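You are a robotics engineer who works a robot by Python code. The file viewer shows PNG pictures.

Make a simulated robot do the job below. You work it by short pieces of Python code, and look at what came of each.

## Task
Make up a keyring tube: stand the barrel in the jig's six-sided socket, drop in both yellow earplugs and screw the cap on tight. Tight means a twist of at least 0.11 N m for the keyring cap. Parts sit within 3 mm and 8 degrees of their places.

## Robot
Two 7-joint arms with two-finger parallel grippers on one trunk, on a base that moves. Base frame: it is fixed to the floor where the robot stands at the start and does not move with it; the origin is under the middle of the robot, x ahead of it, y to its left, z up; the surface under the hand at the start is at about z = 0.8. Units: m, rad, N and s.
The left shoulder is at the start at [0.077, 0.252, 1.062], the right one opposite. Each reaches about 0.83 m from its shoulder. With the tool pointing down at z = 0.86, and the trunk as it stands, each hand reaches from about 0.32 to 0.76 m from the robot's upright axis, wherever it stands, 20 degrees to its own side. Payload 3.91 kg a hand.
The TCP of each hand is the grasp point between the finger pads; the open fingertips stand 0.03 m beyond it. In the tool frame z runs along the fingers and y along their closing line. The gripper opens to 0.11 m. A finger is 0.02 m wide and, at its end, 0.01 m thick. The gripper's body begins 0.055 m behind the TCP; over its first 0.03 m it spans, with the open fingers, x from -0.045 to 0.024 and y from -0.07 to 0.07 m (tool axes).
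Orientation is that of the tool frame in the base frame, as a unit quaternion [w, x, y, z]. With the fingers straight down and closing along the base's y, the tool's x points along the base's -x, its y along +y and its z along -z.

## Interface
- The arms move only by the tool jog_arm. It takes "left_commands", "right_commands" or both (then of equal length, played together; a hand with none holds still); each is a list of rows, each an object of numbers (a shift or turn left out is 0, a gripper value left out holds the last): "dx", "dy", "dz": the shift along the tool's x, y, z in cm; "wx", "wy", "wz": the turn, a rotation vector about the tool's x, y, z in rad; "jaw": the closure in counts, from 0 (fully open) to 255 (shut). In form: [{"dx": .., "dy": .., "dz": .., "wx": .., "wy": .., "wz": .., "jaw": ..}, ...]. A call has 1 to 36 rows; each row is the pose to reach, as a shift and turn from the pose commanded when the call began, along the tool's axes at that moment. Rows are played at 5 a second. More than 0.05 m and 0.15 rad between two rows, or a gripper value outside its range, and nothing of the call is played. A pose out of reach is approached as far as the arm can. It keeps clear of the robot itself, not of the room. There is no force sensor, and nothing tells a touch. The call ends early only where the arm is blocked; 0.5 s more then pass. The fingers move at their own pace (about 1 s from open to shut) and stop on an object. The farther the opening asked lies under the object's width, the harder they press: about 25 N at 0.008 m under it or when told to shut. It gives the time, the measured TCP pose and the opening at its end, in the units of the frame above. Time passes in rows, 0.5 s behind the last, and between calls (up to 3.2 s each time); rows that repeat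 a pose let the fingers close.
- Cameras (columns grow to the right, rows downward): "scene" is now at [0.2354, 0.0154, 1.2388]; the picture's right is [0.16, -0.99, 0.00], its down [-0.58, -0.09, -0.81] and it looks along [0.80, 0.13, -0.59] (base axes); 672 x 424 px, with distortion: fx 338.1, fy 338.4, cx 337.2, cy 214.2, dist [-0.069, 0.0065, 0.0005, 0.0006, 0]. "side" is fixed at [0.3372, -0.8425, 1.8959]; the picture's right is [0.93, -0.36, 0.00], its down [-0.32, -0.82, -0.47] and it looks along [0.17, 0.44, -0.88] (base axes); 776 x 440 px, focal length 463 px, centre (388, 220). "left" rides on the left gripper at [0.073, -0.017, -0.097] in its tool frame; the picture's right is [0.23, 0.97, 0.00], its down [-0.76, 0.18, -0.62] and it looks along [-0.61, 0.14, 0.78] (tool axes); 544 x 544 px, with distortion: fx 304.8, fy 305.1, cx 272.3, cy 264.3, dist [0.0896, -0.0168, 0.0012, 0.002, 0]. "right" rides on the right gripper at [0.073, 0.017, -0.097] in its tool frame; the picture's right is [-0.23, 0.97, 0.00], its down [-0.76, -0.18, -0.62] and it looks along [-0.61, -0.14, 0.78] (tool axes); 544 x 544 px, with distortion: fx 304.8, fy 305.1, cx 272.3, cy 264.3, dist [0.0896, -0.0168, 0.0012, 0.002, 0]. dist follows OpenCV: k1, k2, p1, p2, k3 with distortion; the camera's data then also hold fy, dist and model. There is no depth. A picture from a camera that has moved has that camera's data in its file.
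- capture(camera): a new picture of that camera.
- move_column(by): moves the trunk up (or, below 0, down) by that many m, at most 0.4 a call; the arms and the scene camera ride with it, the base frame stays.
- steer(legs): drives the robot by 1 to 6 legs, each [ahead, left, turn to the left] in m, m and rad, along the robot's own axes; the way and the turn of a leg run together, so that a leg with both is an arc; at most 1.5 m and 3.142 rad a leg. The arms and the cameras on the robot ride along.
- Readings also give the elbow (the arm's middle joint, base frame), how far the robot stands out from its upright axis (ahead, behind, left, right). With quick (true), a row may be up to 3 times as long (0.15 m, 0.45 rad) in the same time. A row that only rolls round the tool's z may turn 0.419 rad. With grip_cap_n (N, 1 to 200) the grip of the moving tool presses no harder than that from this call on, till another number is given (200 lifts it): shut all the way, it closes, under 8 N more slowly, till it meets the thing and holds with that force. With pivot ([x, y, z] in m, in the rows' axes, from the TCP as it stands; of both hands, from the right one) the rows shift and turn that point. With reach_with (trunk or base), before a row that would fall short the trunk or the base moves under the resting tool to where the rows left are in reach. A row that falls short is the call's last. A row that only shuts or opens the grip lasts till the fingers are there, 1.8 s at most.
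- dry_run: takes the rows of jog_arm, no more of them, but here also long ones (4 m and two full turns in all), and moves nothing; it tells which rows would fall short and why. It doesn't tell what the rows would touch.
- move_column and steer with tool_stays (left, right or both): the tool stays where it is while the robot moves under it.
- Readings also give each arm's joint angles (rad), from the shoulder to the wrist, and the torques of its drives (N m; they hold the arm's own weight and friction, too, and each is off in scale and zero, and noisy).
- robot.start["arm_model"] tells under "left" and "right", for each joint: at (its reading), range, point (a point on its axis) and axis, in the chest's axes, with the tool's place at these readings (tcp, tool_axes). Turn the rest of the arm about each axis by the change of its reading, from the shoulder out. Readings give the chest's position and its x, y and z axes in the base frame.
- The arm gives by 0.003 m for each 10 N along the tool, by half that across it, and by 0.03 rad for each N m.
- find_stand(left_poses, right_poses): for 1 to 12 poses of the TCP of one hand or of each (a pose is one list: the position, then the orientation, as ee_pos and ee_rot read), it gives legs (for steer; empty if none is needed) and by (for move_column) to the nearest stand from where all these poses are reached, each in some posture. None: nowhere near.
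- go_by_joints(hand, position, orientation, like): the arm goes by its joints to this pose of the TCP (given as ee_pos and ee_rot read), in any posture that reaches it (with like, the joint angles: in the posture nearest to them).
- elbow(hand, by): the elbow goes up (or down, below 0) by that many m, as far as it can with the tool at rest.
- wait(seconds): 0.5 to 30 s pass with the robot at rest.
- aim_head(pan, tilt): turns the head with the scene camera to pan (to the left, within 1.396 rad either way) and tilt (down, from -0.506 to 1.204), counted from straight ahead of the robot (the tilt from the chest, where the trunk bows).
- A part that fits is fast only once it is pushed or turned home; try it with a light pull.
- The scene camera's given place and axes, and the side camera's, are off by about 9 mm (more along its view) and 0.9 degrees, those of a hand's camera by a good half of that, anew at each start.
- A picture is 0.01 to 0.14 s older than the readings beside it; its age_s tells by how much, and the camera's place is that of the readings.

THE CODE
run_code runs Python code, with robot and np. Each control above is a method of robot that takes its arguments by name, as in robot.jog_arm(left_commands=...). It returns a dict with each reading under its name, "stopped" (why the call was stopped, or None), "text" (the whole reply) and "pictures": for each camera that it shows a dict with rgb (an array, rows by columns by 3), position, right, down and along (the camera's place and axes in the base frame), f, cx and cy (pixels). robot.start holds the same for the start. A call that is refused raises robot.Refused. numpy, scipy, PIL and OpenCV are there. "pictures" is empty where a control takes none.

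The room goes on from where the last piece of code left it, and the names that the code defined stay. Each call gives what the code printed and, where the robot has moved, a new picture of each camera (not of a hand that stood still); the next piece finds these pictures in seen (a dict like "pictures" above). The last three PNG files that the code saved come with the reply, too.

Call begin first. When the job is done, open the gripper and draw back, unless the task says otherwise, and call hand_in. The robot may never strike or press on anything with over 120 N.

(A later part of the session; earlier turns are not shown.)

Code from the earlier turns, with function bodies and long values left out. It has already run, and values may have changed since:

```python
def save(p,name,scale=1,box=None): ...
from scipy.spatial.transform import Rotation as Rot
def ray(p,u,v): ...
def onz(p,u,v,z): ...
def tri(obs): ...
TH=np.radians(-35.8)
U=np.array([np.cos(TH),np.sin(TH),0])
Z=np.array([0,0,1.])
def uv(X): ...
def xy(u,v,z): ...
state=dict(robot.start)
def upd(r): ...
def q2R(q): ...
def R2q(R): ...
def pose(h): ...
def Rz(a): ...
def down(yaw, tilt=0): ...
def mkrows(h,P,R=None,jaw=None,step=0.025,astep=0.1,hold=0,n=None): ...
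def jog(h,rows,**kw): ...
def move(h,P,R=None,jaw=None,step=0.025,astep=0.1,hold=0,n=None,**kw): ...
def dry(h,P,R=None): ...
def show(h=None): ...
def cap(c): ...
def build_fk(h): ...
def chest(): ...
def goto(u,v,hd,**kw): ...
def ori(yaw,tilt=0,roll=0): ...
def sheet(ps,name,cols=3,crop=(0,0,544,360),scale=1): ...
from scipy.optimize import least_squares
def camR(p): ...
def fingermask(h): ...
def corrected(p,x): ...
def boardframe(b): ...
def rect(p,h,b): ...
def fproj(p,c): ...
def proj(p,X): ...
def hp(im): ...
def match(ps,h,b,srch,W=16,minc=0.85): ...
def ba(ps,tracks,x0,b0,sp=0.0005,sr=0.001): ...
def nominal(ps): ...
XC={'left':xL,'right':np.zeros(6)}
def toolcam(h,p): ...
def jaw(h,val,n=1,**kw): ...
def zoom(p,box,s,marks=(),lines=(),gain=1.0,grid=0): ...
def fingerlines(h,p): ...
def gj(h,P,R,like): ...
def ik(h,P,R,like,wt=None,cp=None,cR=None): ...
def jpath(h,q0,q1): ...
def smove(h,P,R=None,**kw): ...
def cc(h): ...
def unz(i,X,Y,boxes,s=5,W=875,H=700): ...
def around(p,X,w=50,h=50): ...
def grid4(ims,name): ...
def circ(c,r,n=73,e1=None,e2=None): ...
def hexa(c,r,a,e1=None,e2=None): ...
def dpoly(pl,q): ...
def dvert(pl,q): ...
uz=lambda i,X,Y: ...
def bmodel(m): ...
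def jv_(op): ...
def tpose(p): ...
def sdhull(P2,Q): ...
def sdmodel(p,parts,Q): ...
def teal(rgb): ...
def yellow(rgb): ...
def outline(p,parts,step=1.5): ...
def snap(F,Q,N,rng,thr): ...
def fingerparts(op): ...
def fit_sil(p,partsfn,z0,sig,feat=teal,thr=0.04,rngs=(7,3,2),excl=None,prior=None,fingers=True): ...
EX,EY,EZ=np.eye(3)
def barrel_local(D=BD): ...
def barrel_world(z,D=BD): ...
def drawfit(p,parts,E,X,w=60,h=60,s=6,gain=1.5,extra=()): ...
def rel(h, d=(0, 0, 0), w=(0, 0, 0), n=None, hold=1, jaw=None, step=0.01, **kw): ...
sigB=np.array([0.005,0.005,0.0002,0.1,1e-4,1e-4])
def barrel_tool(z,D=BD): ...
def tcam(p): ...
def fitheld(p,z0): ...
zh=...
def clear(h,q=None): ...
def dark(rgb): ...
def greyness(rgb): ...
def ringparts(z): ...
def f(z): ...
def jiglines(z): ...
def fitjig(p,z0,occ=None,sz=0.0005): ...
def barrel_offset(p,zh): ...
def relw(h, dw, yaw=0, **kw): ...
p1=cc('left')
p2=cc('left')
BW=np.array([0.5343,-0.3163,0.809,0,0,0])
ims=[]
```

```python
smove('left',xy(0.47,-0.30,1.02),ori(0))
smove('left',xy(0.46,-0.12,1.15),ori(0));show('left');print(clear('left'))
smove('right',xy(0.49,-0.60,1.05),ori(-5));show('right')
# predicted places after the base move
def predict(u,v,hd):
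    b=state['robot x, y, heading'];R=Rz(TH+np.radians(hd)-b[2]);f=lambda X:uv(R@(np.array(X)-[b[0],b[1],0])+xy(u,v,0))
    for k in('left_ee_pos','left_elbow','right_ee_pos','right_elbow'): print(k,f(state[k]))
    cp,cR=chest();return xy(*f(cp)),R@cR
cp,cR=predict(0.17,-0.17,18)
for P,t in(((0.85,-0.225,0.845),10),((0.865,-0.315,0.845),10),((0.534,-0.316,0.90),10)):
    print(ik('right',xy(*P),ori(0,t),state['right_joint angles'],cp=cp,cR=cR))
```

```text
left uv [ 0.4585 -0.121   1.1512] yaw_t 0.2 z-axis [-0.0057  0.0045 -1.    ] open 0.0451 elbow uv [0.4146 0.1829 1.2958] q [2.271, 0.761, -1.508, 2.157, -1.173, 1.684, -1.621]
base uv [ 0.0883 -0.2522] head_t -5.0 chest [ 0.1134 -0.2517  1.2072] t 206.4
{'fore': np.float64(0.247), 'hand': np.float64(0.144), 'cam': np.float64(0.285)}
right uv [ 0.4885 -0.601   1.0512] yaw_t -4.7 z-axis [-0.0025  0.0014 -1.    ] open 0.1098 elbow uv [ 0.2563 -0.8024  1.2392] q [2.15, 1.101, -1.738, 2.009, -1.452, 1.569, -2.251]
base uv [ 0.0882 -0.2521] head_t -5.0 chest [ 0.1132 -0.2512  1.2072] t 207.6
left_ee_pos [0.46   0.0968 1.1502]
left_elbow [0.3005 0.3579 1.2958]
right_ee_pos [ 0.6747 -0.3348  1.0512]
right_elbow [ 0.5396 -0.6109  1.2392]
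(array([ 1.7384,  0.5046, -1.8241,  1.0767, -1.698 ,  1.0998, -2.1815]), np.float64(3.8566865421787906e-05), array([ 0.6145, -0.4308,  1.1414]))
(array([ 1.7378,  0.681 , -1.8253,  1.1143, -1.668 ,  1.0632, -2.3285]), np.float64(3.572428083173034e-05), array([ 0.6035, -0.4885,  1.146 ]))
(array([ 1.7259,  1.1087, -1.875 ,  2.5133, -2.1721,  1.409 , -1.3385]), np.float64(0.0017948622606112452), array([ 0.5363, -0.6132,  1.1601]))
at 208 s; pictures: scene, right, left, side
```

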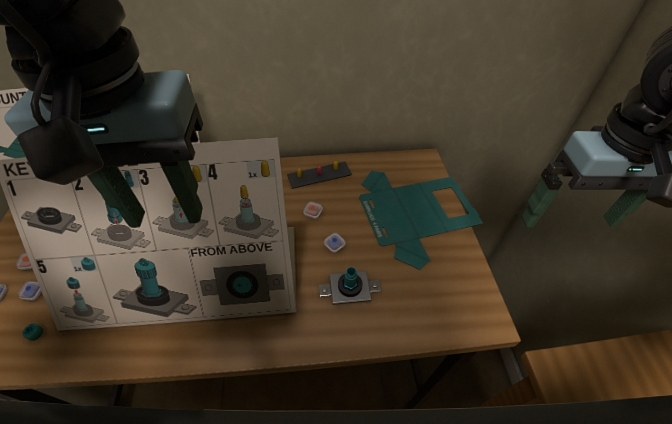

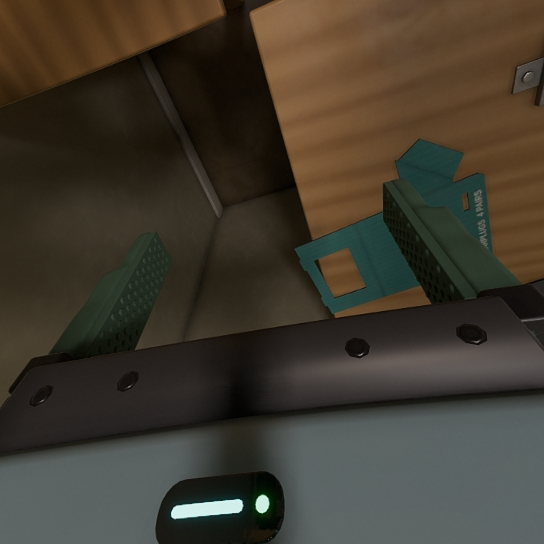

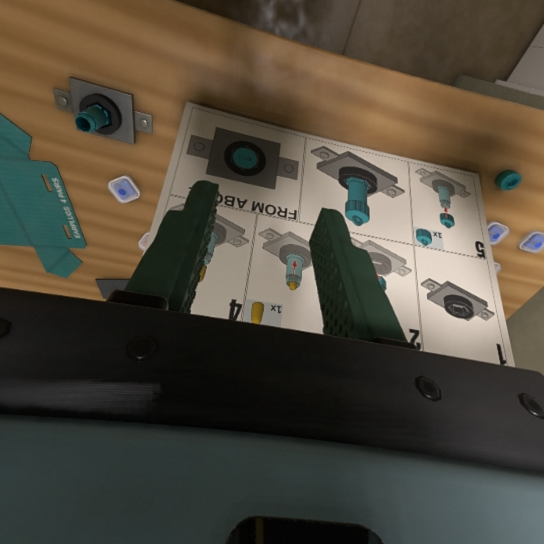

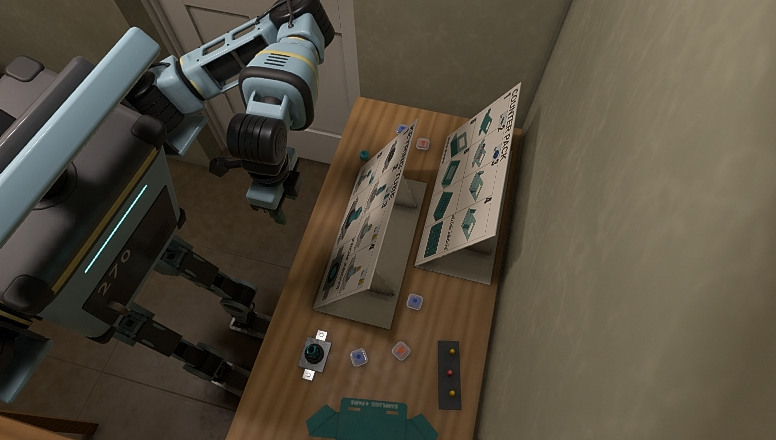

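```python
q=corrected(seen['right'],XC['right']);print('back wall at floor',uv(onz(q,223,207,0)),uv(onz(q,294,187,0)),'table far corner',uv(onz(q,336,316,0.803)))
goto(0.16,-0.17,17);show();print(clear('right'),clear('left'))
upd(robot.aim_head(pan=-0.45,tilt=0.8))
smove('right',xy(0.76,-0.33,1.0),ori(0,15),hold=2,jaw=jv_(0.06));show('right');print(clear('right'))
p=cc('right')
```

```text
back wall at floor [ 0.9274 -0.9584  0.    ] [ 0.9333 -0.6516  0.    ] table far corner [ 0.8178 -0.5924  0.803 ]
left uv [0.457  0.0935 1.1505] yaw_t 22.0 z-axis [-0.0072  0.0006 -1.    ] open 0.0451 elbow uv [0.3029 0.358  1.2957] q [2.269, 0.761, -1.508, 2.157, -1.173, 1.686, -1.621]
right uv [ 0.6638 -0.3455  1.0505] yaw_t 16.8 z-axis [ 0.0072 -0.0009 -1.    ] open 0.1098 elbow uv [ 0.5196 -0.6205  1.2398] q [2.15, 1.107, -1.738, 2.016, -1.457, 1.567, -2.241]
base uv [ 0.1635 -0.1647] head_t 16.2 chest [ 0.1849 -0.158   1.2077] t 209.5
{'fore': np.float64(0.135), 'hand': np.float64(0.046), 'cam': np.float64(0.133)} {'fore': np.float64(0.252), 'hand': np.float64(0.145), 'cam': np.float64(0.276)}
right uv [ 0.7599 -0.33    1.0017] yaw_t -0.2 z-axis [ 0.256   0.001  -0.9667] open 0.06 elbow uv [ 0.5479 -0.5892  1.2201] q [2.053, 0.998, -1.798, 1.827, -1.765, 1.333, -1.986]
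base uv [ 0.1636 -0.1646] head_t 16.2 chest [ 0.1856 -0.1595  1.2072] t 212.5
{'fore': np.float64(0.095), 'hand': np.float64(0.056), 'cam': np.float64(0.068)}
at 213 s; pictures: scene, right, left, side
```

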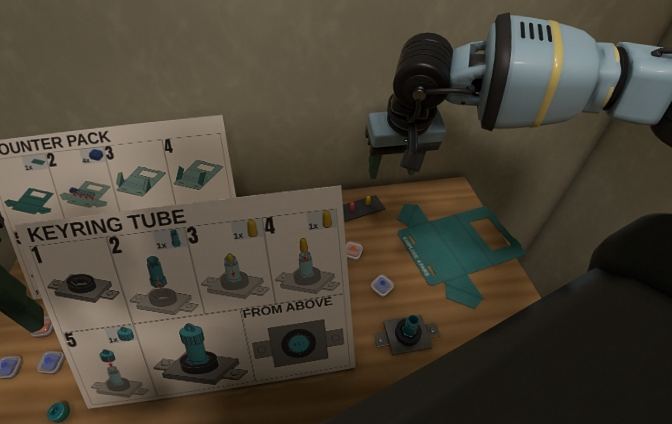

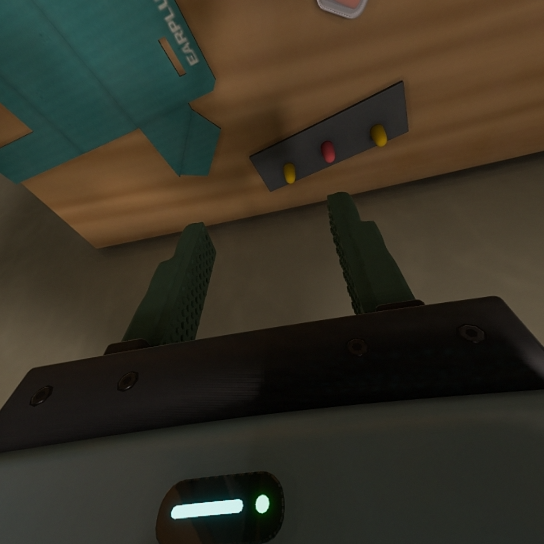

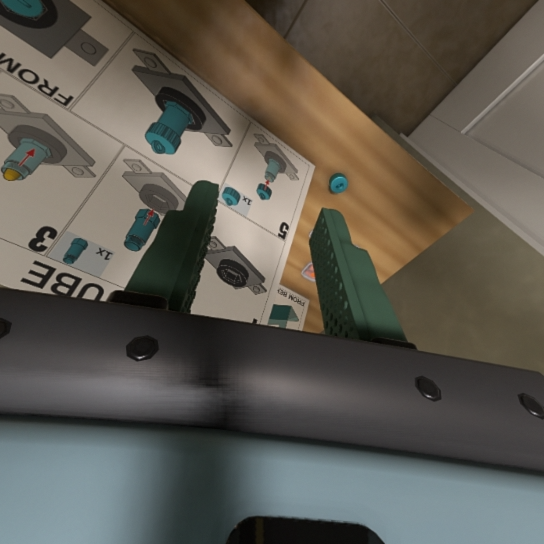

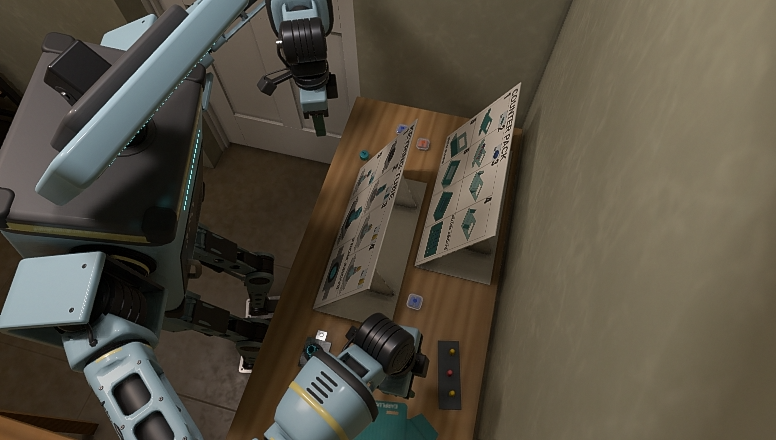

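```python
print([uv(onz(p,*a,0.817)) for a in((290,173),(328.5,153),(379,135))])
ev=[p]
for u,v,z,y,t in [(0.815,-0.30,0.90,0,15),(0.82,-0.32,0.895,40,15),(0.80,-0.29,0.885,10,32)]:
    if smove('right',xy(u,v,z),ori(y,t),hold=2): ev.append(cc('right'));show('right');print(clear('right'))
sheet(ev,'b.png',cols=2,scale=1.6)
```

```text
[array([ 0.8567, -0.3215,  0.817 ]), array([ 0.8444, -0.281 ,  0.817 ]), array([ 0.8388, -0.234 ,  0.817 ])]
right uv [ 0.8159 -0.3     0.9004] yaw_t -0.2 z-axis [ 0.256   0.001  -0.9667] open 0.06 elbow uv [ 0.5847 -0.5301  1.175 ] q [1.845, 0.787, -1.819, 1.482, -1.833, 1.138, -2.058]
base uv [ 0.1636 -0.1646] head_t 16.2 chest [ 0.1853 -0.1597  1.2072] t 214.1
{'fore': np.float64(0.07), 'hand': np.float64(0.055), 'cam': np.float64(0.097)}
right uv [ 0.8188 -0.3198  0.8926] yaw_t 40.1 z-axis [ 0.2031  0.1684 -0.9646] open 0.06 elbow uv [ 0.5693 -0.5526  1.1714] q [1.813, 0.871, -1.801, 1.435, -1.646, 1.0, -2.957]
base uv [ 0.1636 -0.1646] head_t 16.2 chest [ 0.1857 -0.1588  1.2077] t 216.1
{'fore': np.float64(0.116), 'hand': np.float64(0.101), 'cam': np.float64(0.168)}
right uv [ 0.8022 -0.2891  0.8856] yaw_t 10.3 z-axis [ 0.5184  0.0884 -0.8505] open 0.06 elbow uv [ 0.5654 -0.5583  1.1566] q [1.751, 0.885, -1.822, 1.724, -2.3, 0.977, -1.883]
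base uv [ 0.1636 -0.1646] head_t 16.2 chest [ 0.1855 -0.1589  1.2082] t 217.8
{'fore': np.float64(0.039), 'hand': np.float64(0.024), 'cam': np.float64(0.098)}
at 218 s; pictures: scene, right, side, b.png
```

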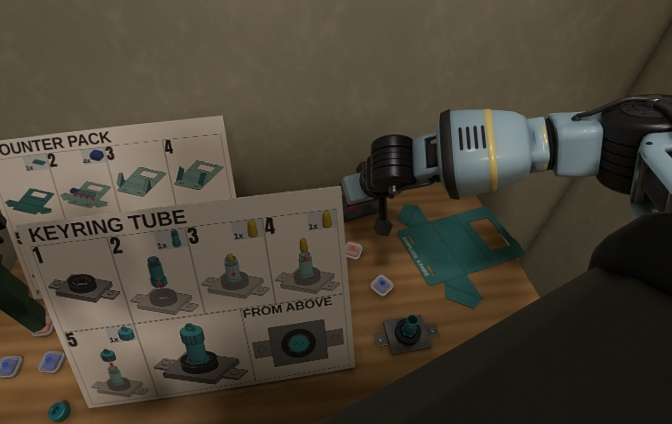

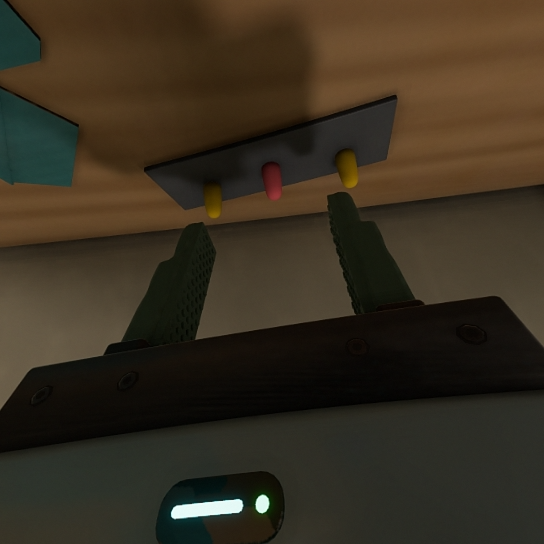

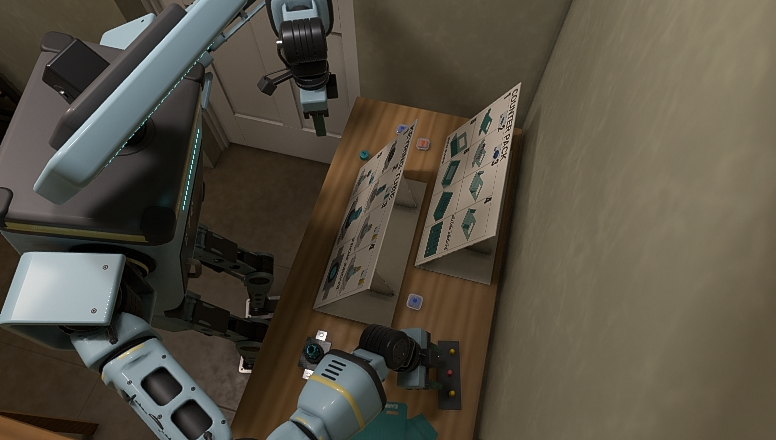

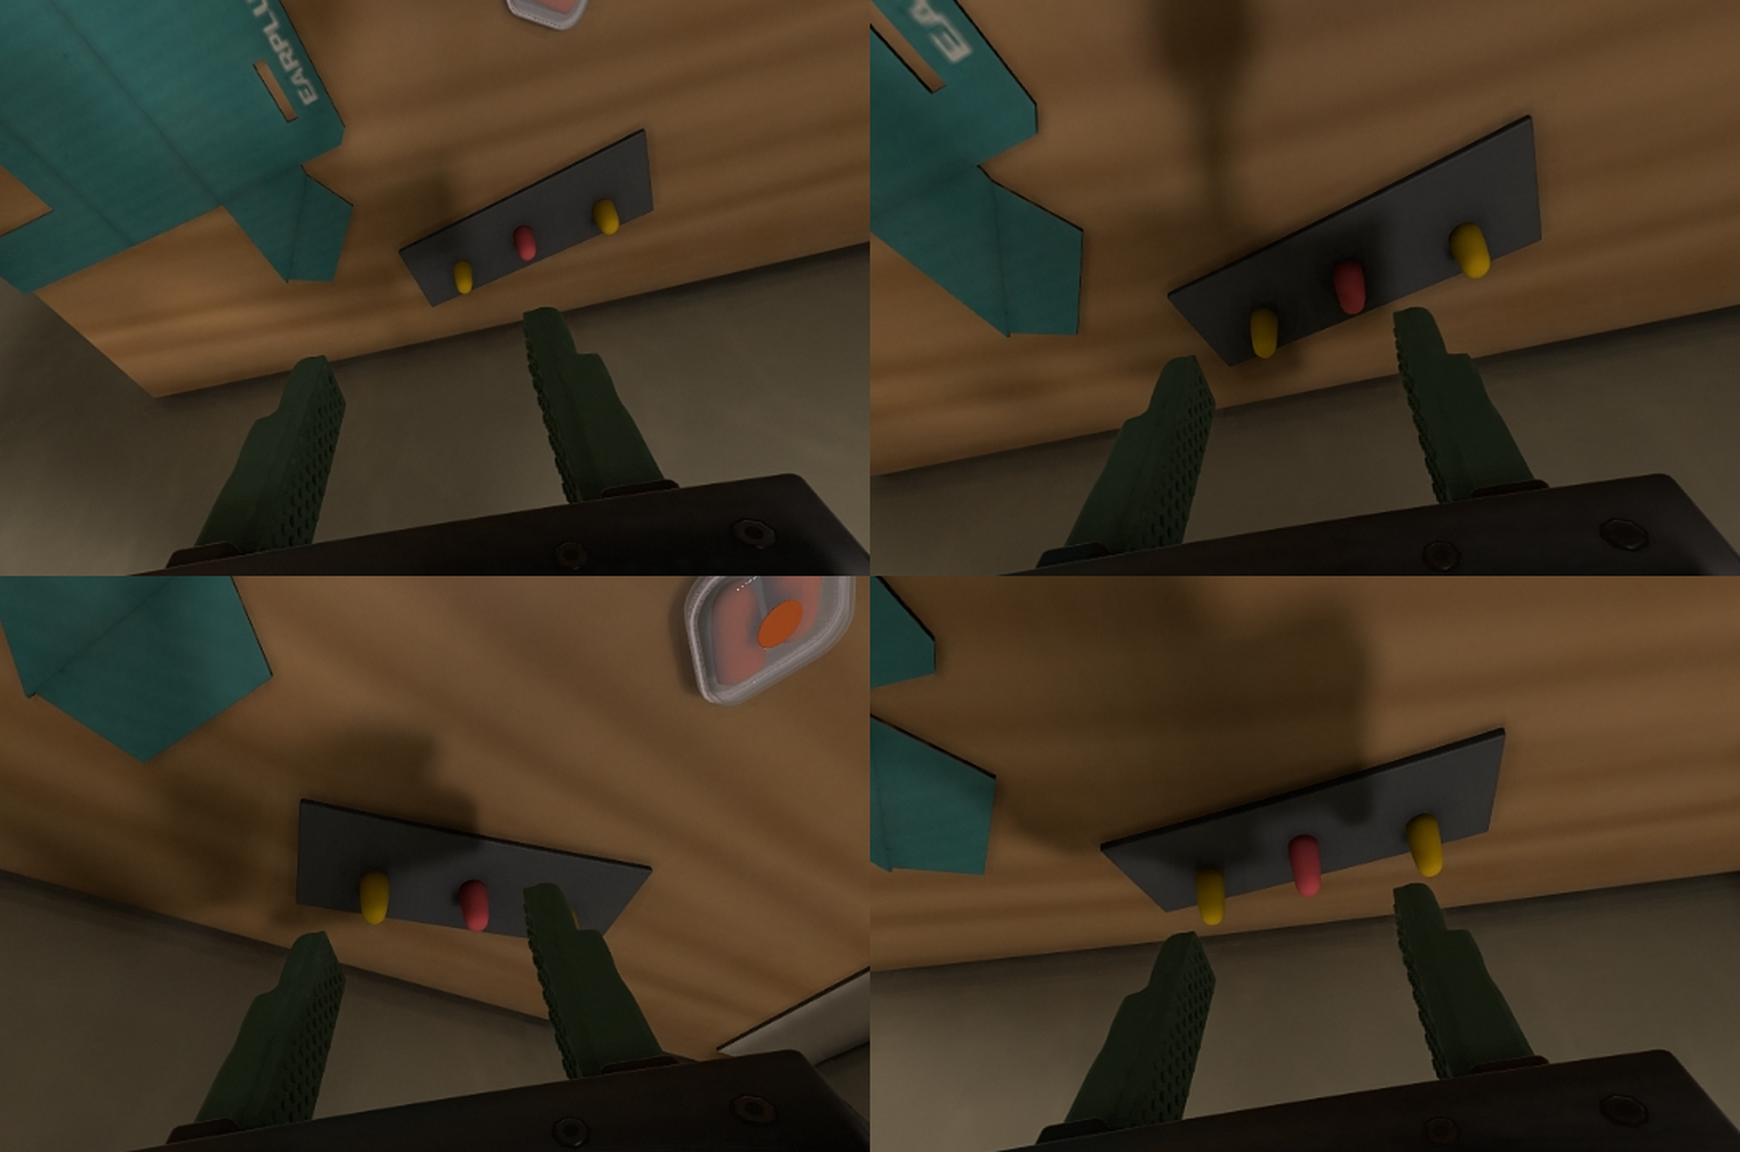

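```python
smove('right',xy(0.83,-0.31,0.90),ori(0,12),hold=2);print(clear('right'));ev.append(cc('right'))
def yel(rgb):
    a=rgb.astype(np.float32);return (a[...,1]-a[...,2])/(a.sum(2)/3+8)
def plug_local(rb,rt,H):
    P=[circ([0,0,0.0],rb-0.0004,25,EX,EY),circ([0,0,0.0006],rb,25,EX,EY)]
    for a in np.radians([0,20,40,60,75,90]): P.append(circ([0,0,H-rt+rt*np.sin(a)],max(rt*np.cos(a),1e-5),25,EX,EY))
    return np.vstack(P)
PD=[0.006,0.0045,0.024]
def plug_world(z,D=None):
    D=PD if D is None else D
    return [xy(*z[:3])+plug_local(*D)]
print('mat',uv(tri([(ev[1],(1531-870)/1.6,119/1.6),(ev[2],651/1.6,(871-576)/1.6),(ev[3],(1504-870)/1.6,(734-576)/1.6)])[0]))
EP=[np.array([0.839,-0.234,0.806]),np.array([0.857,-0.3215,0.806])]
obs=[];ims=[]
for k in(0,1):
    for i,q in enumerate(ev):
        if (k,i)==(0,2): continue
        z,sd,E,res=fit_sil(q,plug_world,EP[k],np.array([0.005,0.005,0.0003]),feat=yel,thr=0.05);obs.append((k,i,E));print(k,i,z,len(E),res)
def f(z):
    r=[];e=z[8:].reshape(len(ev),3)
    for k,i,E in obs: r+=list(sdmodel(ev[i],plug_world(np.r_[z[2*k:2*k+2],z[4]]+e[i],z[5:8]),E)/0.4*0.5)
    return np.r_[r,e.ravel()/0.0007]
s=least_squares(f,np.r_[EP[0][:2],EP[1][:2],0.806,PD,np.zeros(3*len(ev))],x_scale=0.001,loss='soft_l1');print(s.x[:8],s.x[8:].reshape(-1,3))
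PD=s.x[5:8];EP=[np.r_[s.x[0:2],s.x[4]],np.r_[s.x[2:4],s.x[4]]]
for k,i,E in obs:
    if i>0: ims.append(drawfit(ev[i],plug_world(EP[k]+s.x[8+3*i:11+3*i]),E,xy(*EP[k])+0.012*Z,25,30,s=8,gain=1.8))
ims.append(ims[0]*0);save(np.vstack([np.hstack(ims[:4]),np.hstack(ims[4:8])]),'a.png')
```

```text
{'fore': np.float64(0.094), 'hand': np.float64(0.08), 'cam': np.float64(0.115)}
mat [ 0.8045 -0.212   0.8039]
0 0 [ 0.8399 -0.2342  0.806 ] 40 0.5190887424592556
0 1 [ 0.8404 -0.2331  0.8062] 62 0.6035382374531775
0 3 [ 0.8395 -0.232   0.8062] 59 0.4833336549231422
0 4 [ 0.8395 -0.2332  0.8062] 55 0.4817856150868054
1 0 [ 0.857  -0.3223  0.806 ] 37 0.7296408506885497
1 1 [ 0.8577 -0.3227  0.8061] 51 0.577844543697684
1 2 [ 0.8575 -0.3209  0.8061] 47 0.6105561832621796
1 3 [ 0.8568 -0.3203  0.8061] 62 0.3766476847721698
1 4 [ 0.8567 -0.3227  0.8061] 50 0.544299416867816
[ 0.8382 -0.234   0.8551 -0.3218  0.8089  0.0062  0.0052  0.0235] [[ 0.0002 -0.0006 -0.0002]
 [-0.0002  0.0001  0.0007]
 [ 0.0002 -0.0001  0.0002]
 [ 0.0003  0.0017 -0.0017]
 [-0.0006 -0.0002  0.0002]]
at 220 s; pictures: scene, right, side, a.png
```

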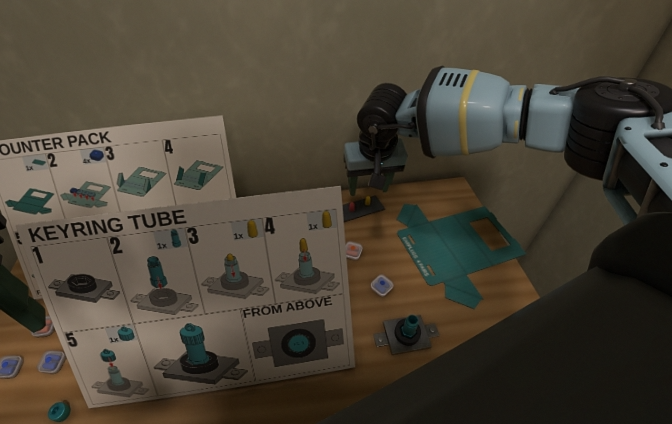

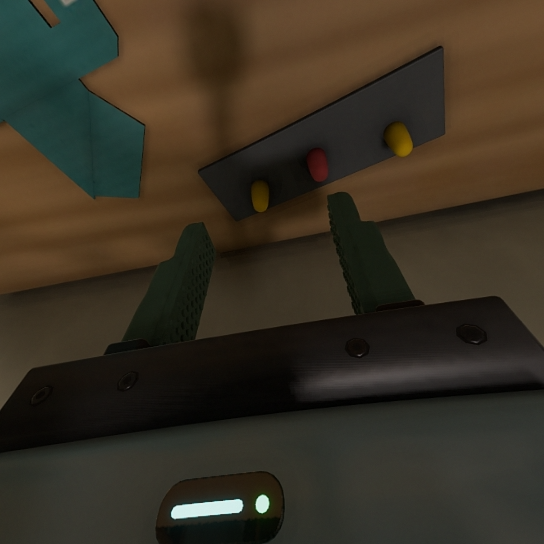

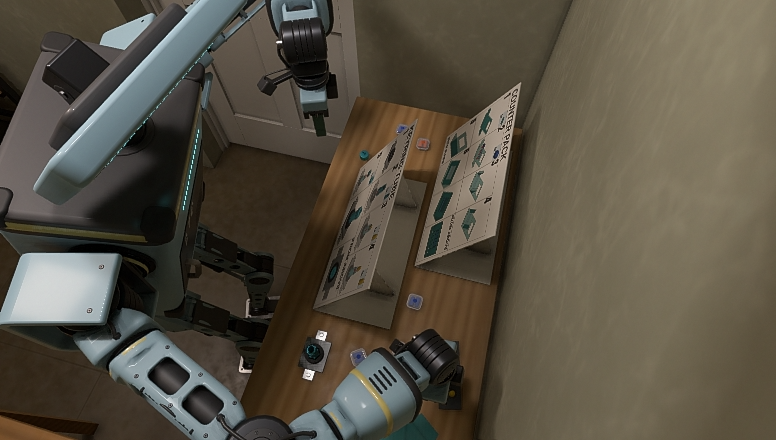

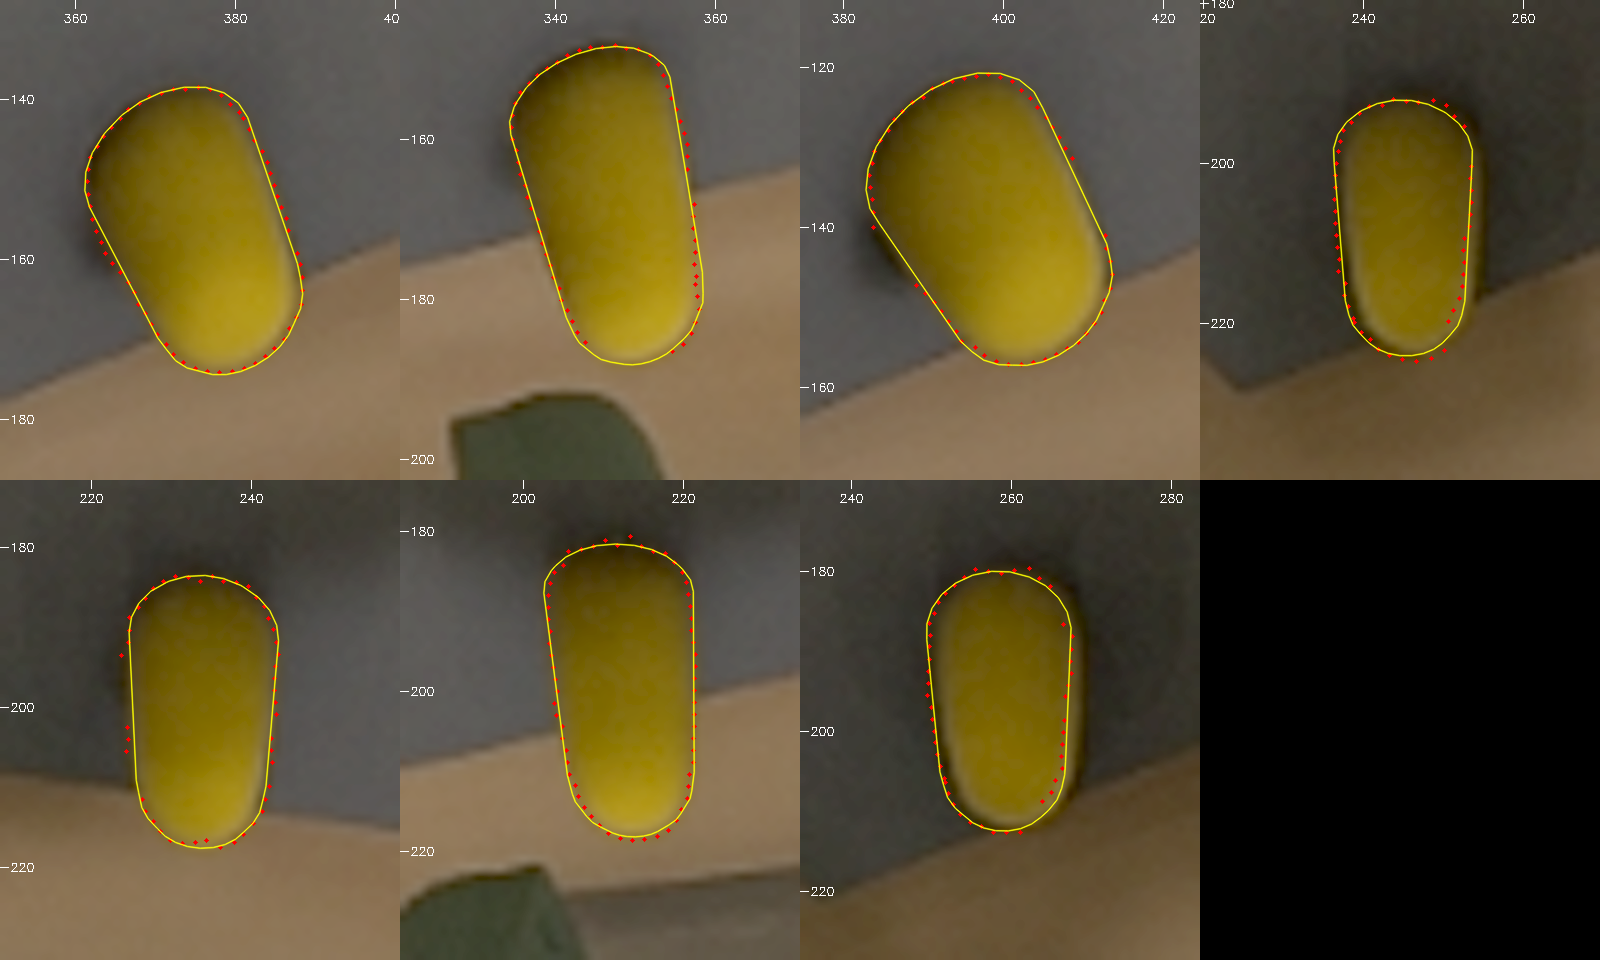

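```python
PD=[0.0062,0.0051,0.024]
EP=[np.array([0.8393,-0.2338,0.8065]),np.array([0.8567,-0.3222,0.8065])]
RG=ori(0,12)
def grasp_tcp(P,R): return xy(*P)+0.010*Z+0.001*U-0.03*R[:,2]
def plugfit(p,P0):
    z,sd,E,res=fit_sil(p,plug_world,P0,np.array([0.005,0.005,0.0002]),feat=yel,thr=0.05)
    tp,tR=tpose(p);d=uv(grasp_tcp(z,tR)-tp);print('plug',z,len(E),res,'to grasp (mm)',d*1000)
    save(drawfit(p,plug_world(z),E,xy(*z)+0.012*Z,80,60,gain=1.8,extra=fingerlines(p['h'],p)),'a.png')
    return z,d
smove('right',grasp_tcp(EP[1],RG)+0.03*Z,RG,hold=3,jaw=jv_(0.027),step=0.015);show('right');print(clear('right'))
p=cc('right');z,d=plugfit(p,EP[1])
```

```text
right uv [ 0.851  -0.3222  0.8767] yaw_t 0.3 z-axis [ 0.2114  0.0062 -0.9774] open 0.0268 elbow uv [ 0.5883 -0.5136  1.1545] q [1.754, 0.73, -1.749, 1.222, -1.745, 1.119, -2.293]
base uv [ 0.1636 -0.1646] head_t 16.2 chest [ 0.1854 -0.1588  1.2082] t 221.1
{'fore': np.float64(0.114), 'hand': np.float64(0.107), 'cam': np.float64(0.148)}
plug [ 0.856  -0.3217  0.8066] 60 0.6056231609068257 to grasp (mm) [  0.3106   1.2218 -31.2668]
at 221 s; pictures: scene, right, side, a.png
```

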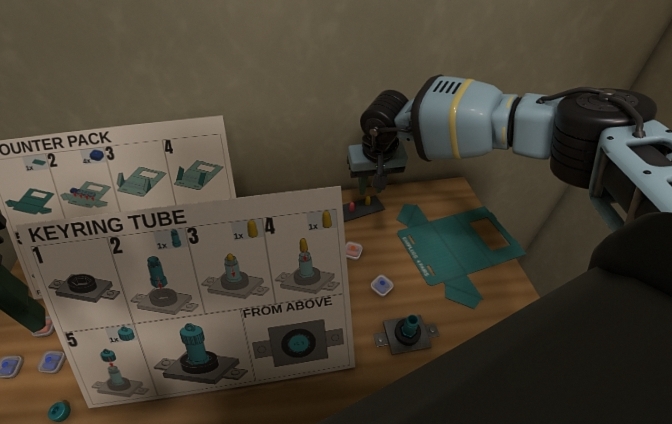

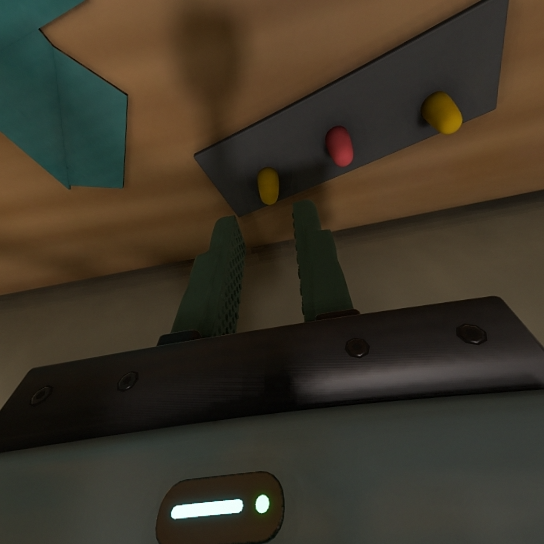

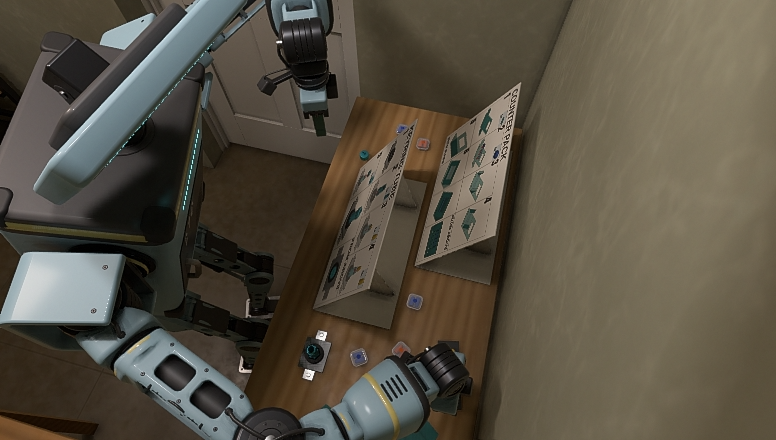

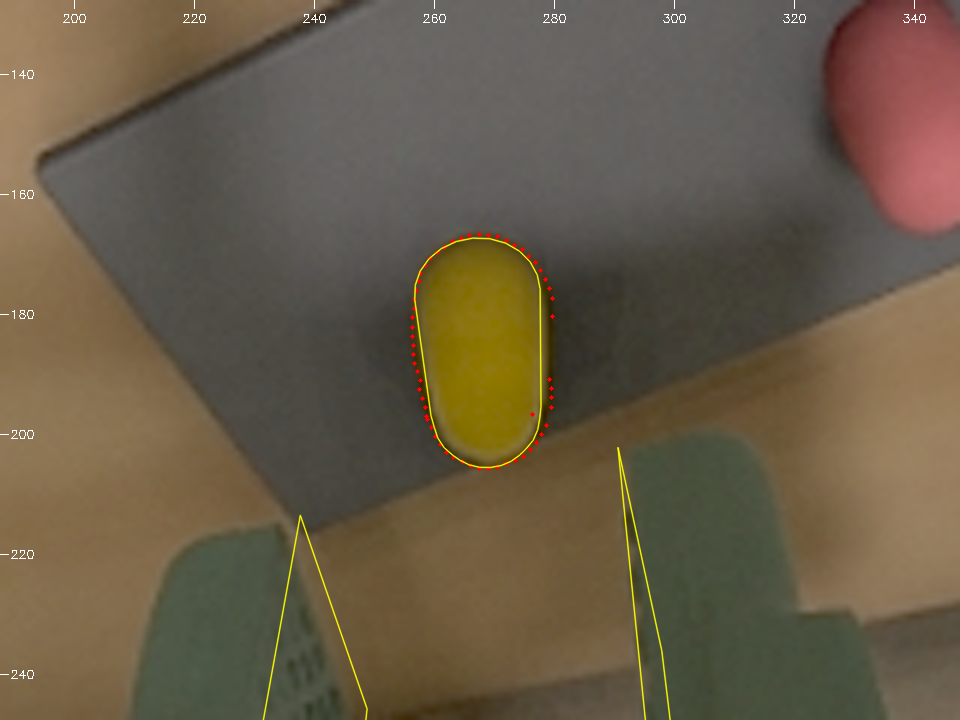

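```python
def yel(rgb):
    a=rgb.astype(np.float32);return (a[...,1]-a[...,2]-0.25*(a[...,0]-a[...,1]))/60
relw('right',(d[0],d[1],-0.004),hold=1)
relw('right',(0,0,-0.026),hold=3,step=0.007);show('right')
p=cc('right');z,d=plugfit(p,z)
```

```text
right uv [ 0.8522 -0.321   0.8469] yaw_t 0.3 z-axis [ 0.2114  0.0062 -0.9774] open 0.0268 elbow uv [ 0.5857 -0.5019  1.1378] q [1.7, 0.696, -1.754, 1.162, -1.759, 1.066, -2.304]
base uv [ 0.1636 -0.1646] head_t 16.2 chest [ 0.1855 -0.1589  1.2082] t 223.1
plug [ 0.8562 -0.3206  0.8064] 75 0.28627320973795656 to grasp (mm) [-1.3816 -0.1097 -0.2043]
at 223 s; pictures: scene, right, side, a.png
```

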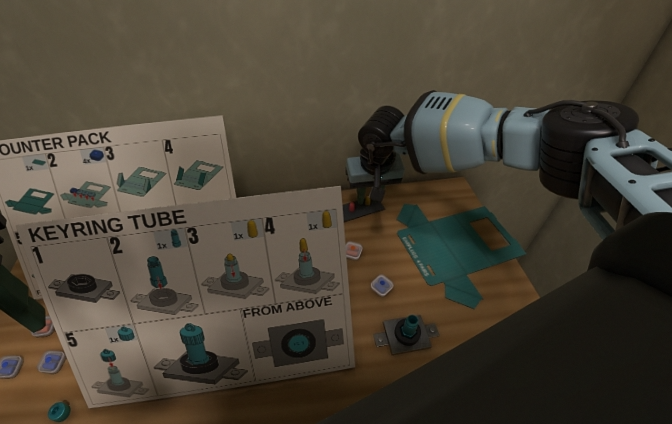

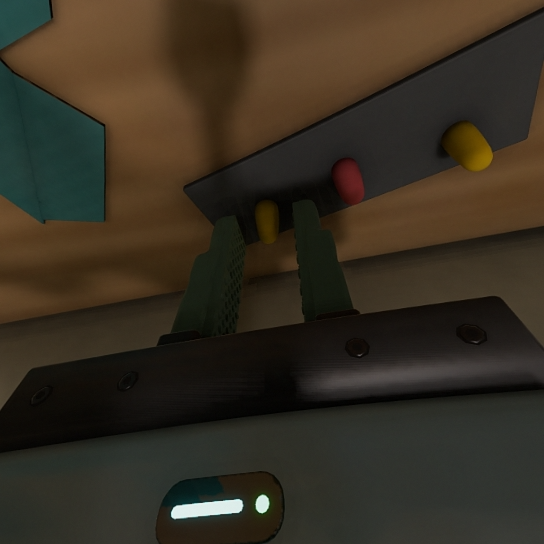

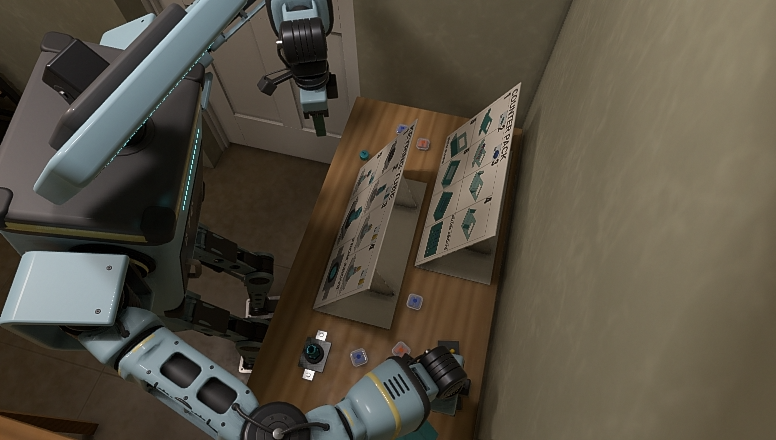

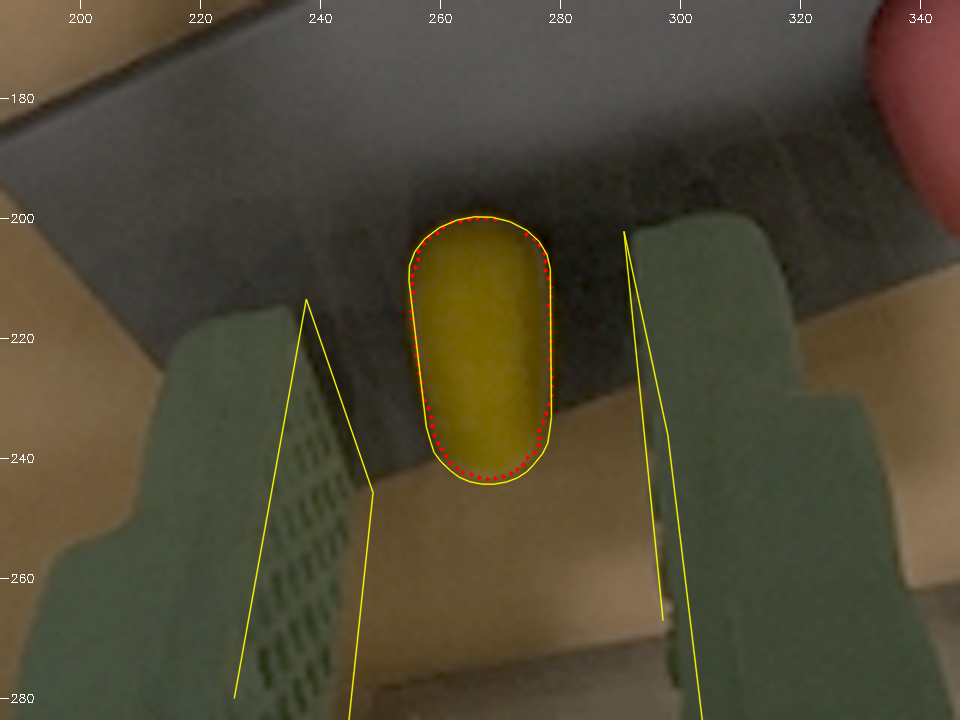

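```python
relw('right',(-0.001,-0.0001,-0.0005),hold=2,jaw=jv_(0.019))
pa=cc('right')
jog('right',[dict(jaw=255)]*9,grip_cap_n=4);print(state['right_opening'])
pb=cc('right')
relw('right',(0,0,0.04),hold=2,step=0.007);show('right')
pc=cc('right')
save(np.hstack([zoom(q,(220,170,320,280),6,gain=1.9,grid=20) for q in(pa,pb,pc)]),'a.png')
```

```text
0.0101
right uv [ 0.851  -0.3206  0.8863] yaw_t 0.3 z-axis [ 0.2114  0.0062 -0.9774] open 0.0101 elbow uv [ 0.5826 -0.5135  1.1596] q [1.765, 0.738, -1.737, 1.243, -1.751, 1.141, -2.285]
base uv [ 0.1636 -0.1646] head_t 16.2 chest [ 0.1855 -0.1589  1.2082] t 228.7
at 229 s; pictures: scene, right, side, a.png
```

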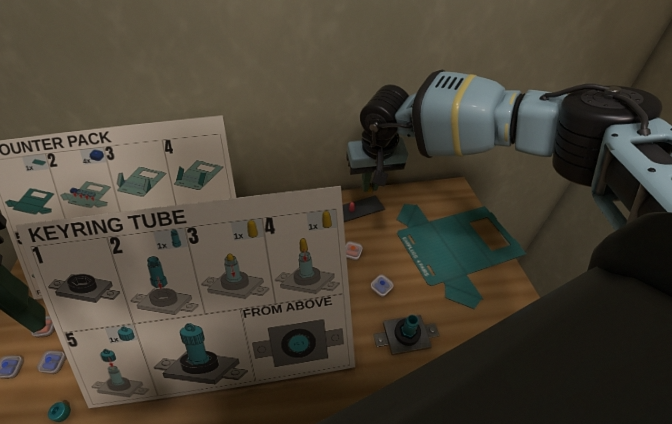

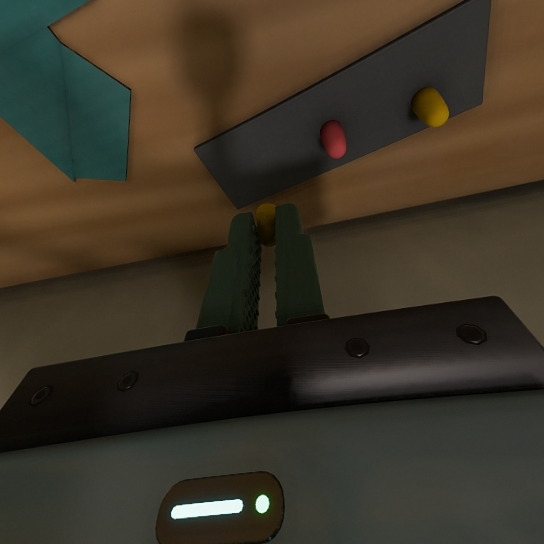

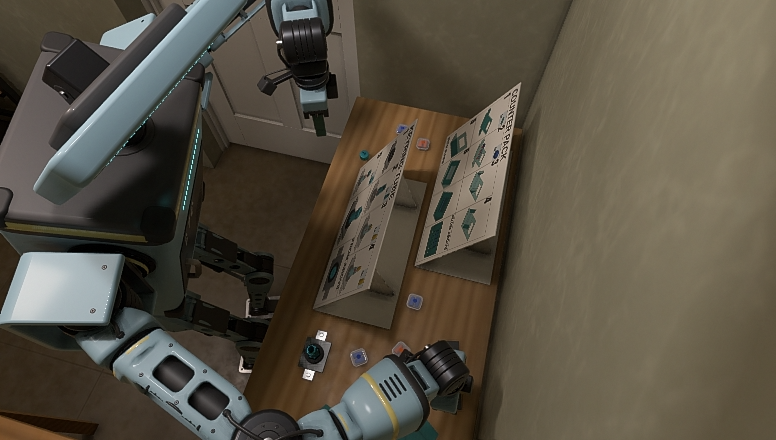

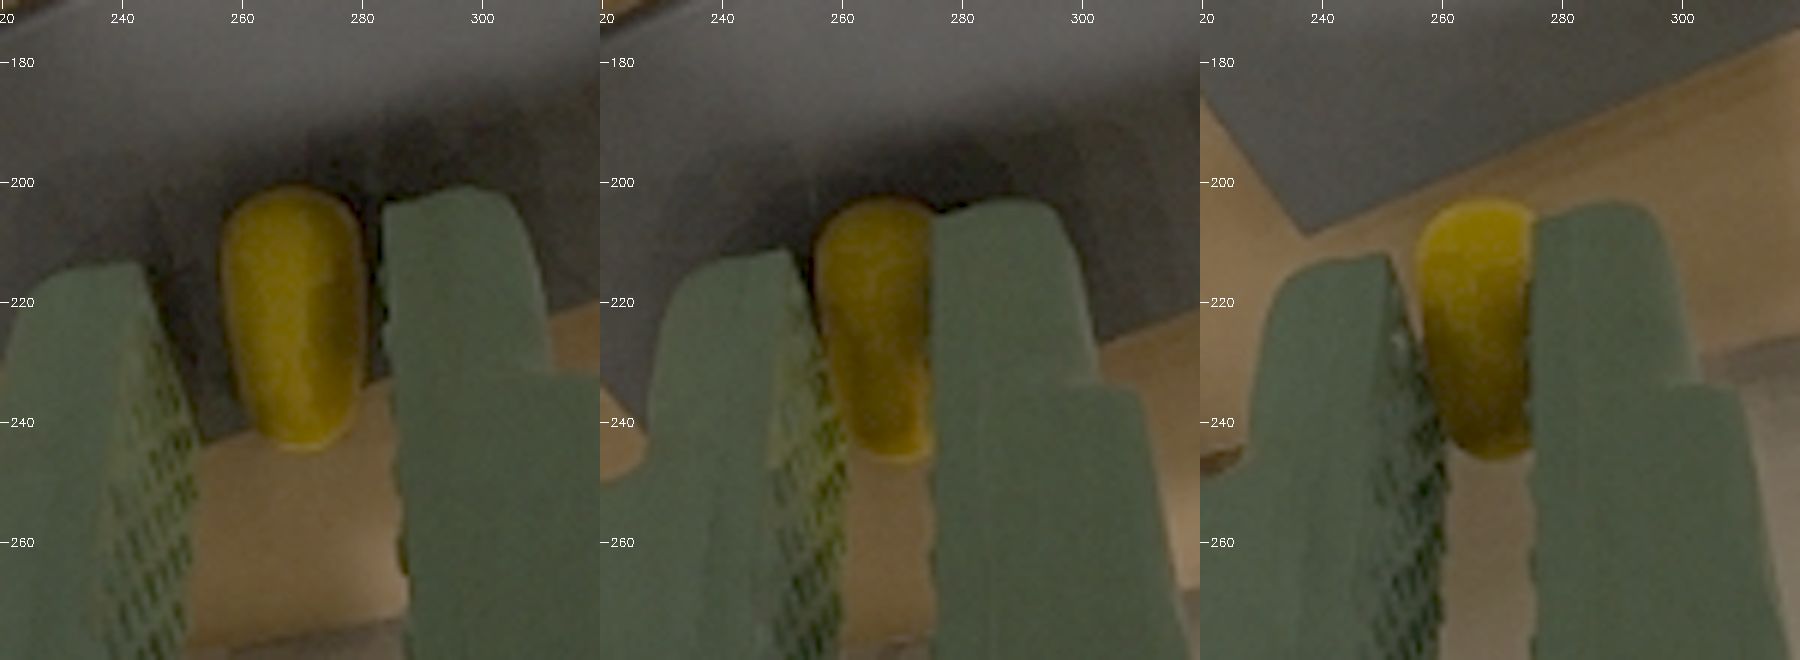

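```python
def plug_inhand(pa,pb,pc,P0):
    # upright pose before closing, then a refit of the held plug in the tool frame
    zs=[]
    for q in(pa,):
        z,sd,E,res=fit_sil(q,plug_world,P0,np.array([0.005,0.005,0.0002]),feat=yel,thr=0.05);tp,tR=tpose(q);zs.append(tR.T@(xy(*z)-tp))
    tR=tpose(pa)[1];Rl=tR.T
    fn=lambda z:[z[:3]+plug_local(*PD)@(Rot.from_rotvec([z[3],z[4],0]).as_matrix()@Rl).T]
    z0=np.r_[zs[0],0,0];print('before closing',z0*1000)
    z,sd,E,res=fit_sil(tcam(pc),fn,z0,np.array([0.002,0.002,0.0003,0.02,0.03]),feat=yel,thr=0.03,fingers=False,excl=lambda Q:(Q[:,0]<273)&((Q[:,1]<216)|(Q[:,1]>241)),rngs=(3,2))
    print('held',z[:3]*1000,np.degrees(z[3:]),len(E),res)
    save(drawfit(tcam(pc),fn(z),E,z[:3],50,50,gain=1.8),'b.png')
    return z,fn(z)
ph,PH=plug_inhand(pa,pb,pc,z)
smove('right',xy(0.80,-0.34,0.96),RG)
smove('right',xy(0.70,-0.37,0.97),RG);print(clear('right'))
predict(0.08,-0.17,12)
goto(0.08,-0.17,12);show()
```

```text
before closing [ 2.8059  0.4405 40.9525  0.      0.    ]
held [ 1.9403 -0.4198 40.9396] [-0.0087 -0.0029] 17 0.044393763746991714
{'fore': np.float64(0.102), 'hand': np.float64(0.072), 'cam': np.float64(0.111)}
left_ee_pos [0.3918 0.0639 1.1501]
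left_elbow [0.2595 0.3384 1.2969]
right_ee_pos [ 0.5986 -0.4146  0.9683]
right_elbow [ 0.3838 -0.6666  1.1994]
left uv [0.3919 0.0628 1.1499] yaw_t 17.7 z-axis [-0.0072  0.0009 -1.    ] open 0.0451 elbow uv [0.2587 0.3366 1.293 ] q [2.267, 0.761, -1.51, 2.157, -1.175, 1.684, -1.621]
right uv [ 0.5982 -0.416   0.9686] yaw_t -4.5 z-axis [ 0.2092 -0.0094 -0.9778] open 0.0101 elbow uv [ 0.3895 -0.6672  1.1978] q [1.918, 1.183, -1.731, 2.035, -1.831, 1.346, -1.957]
base uv [ 0.0749 -0.1742] head_t 12.6 chest [ 0.1019 -0.1675  1.2084] t 233.1
at 233 s; pictures: scene, right, left, side, b.png
```

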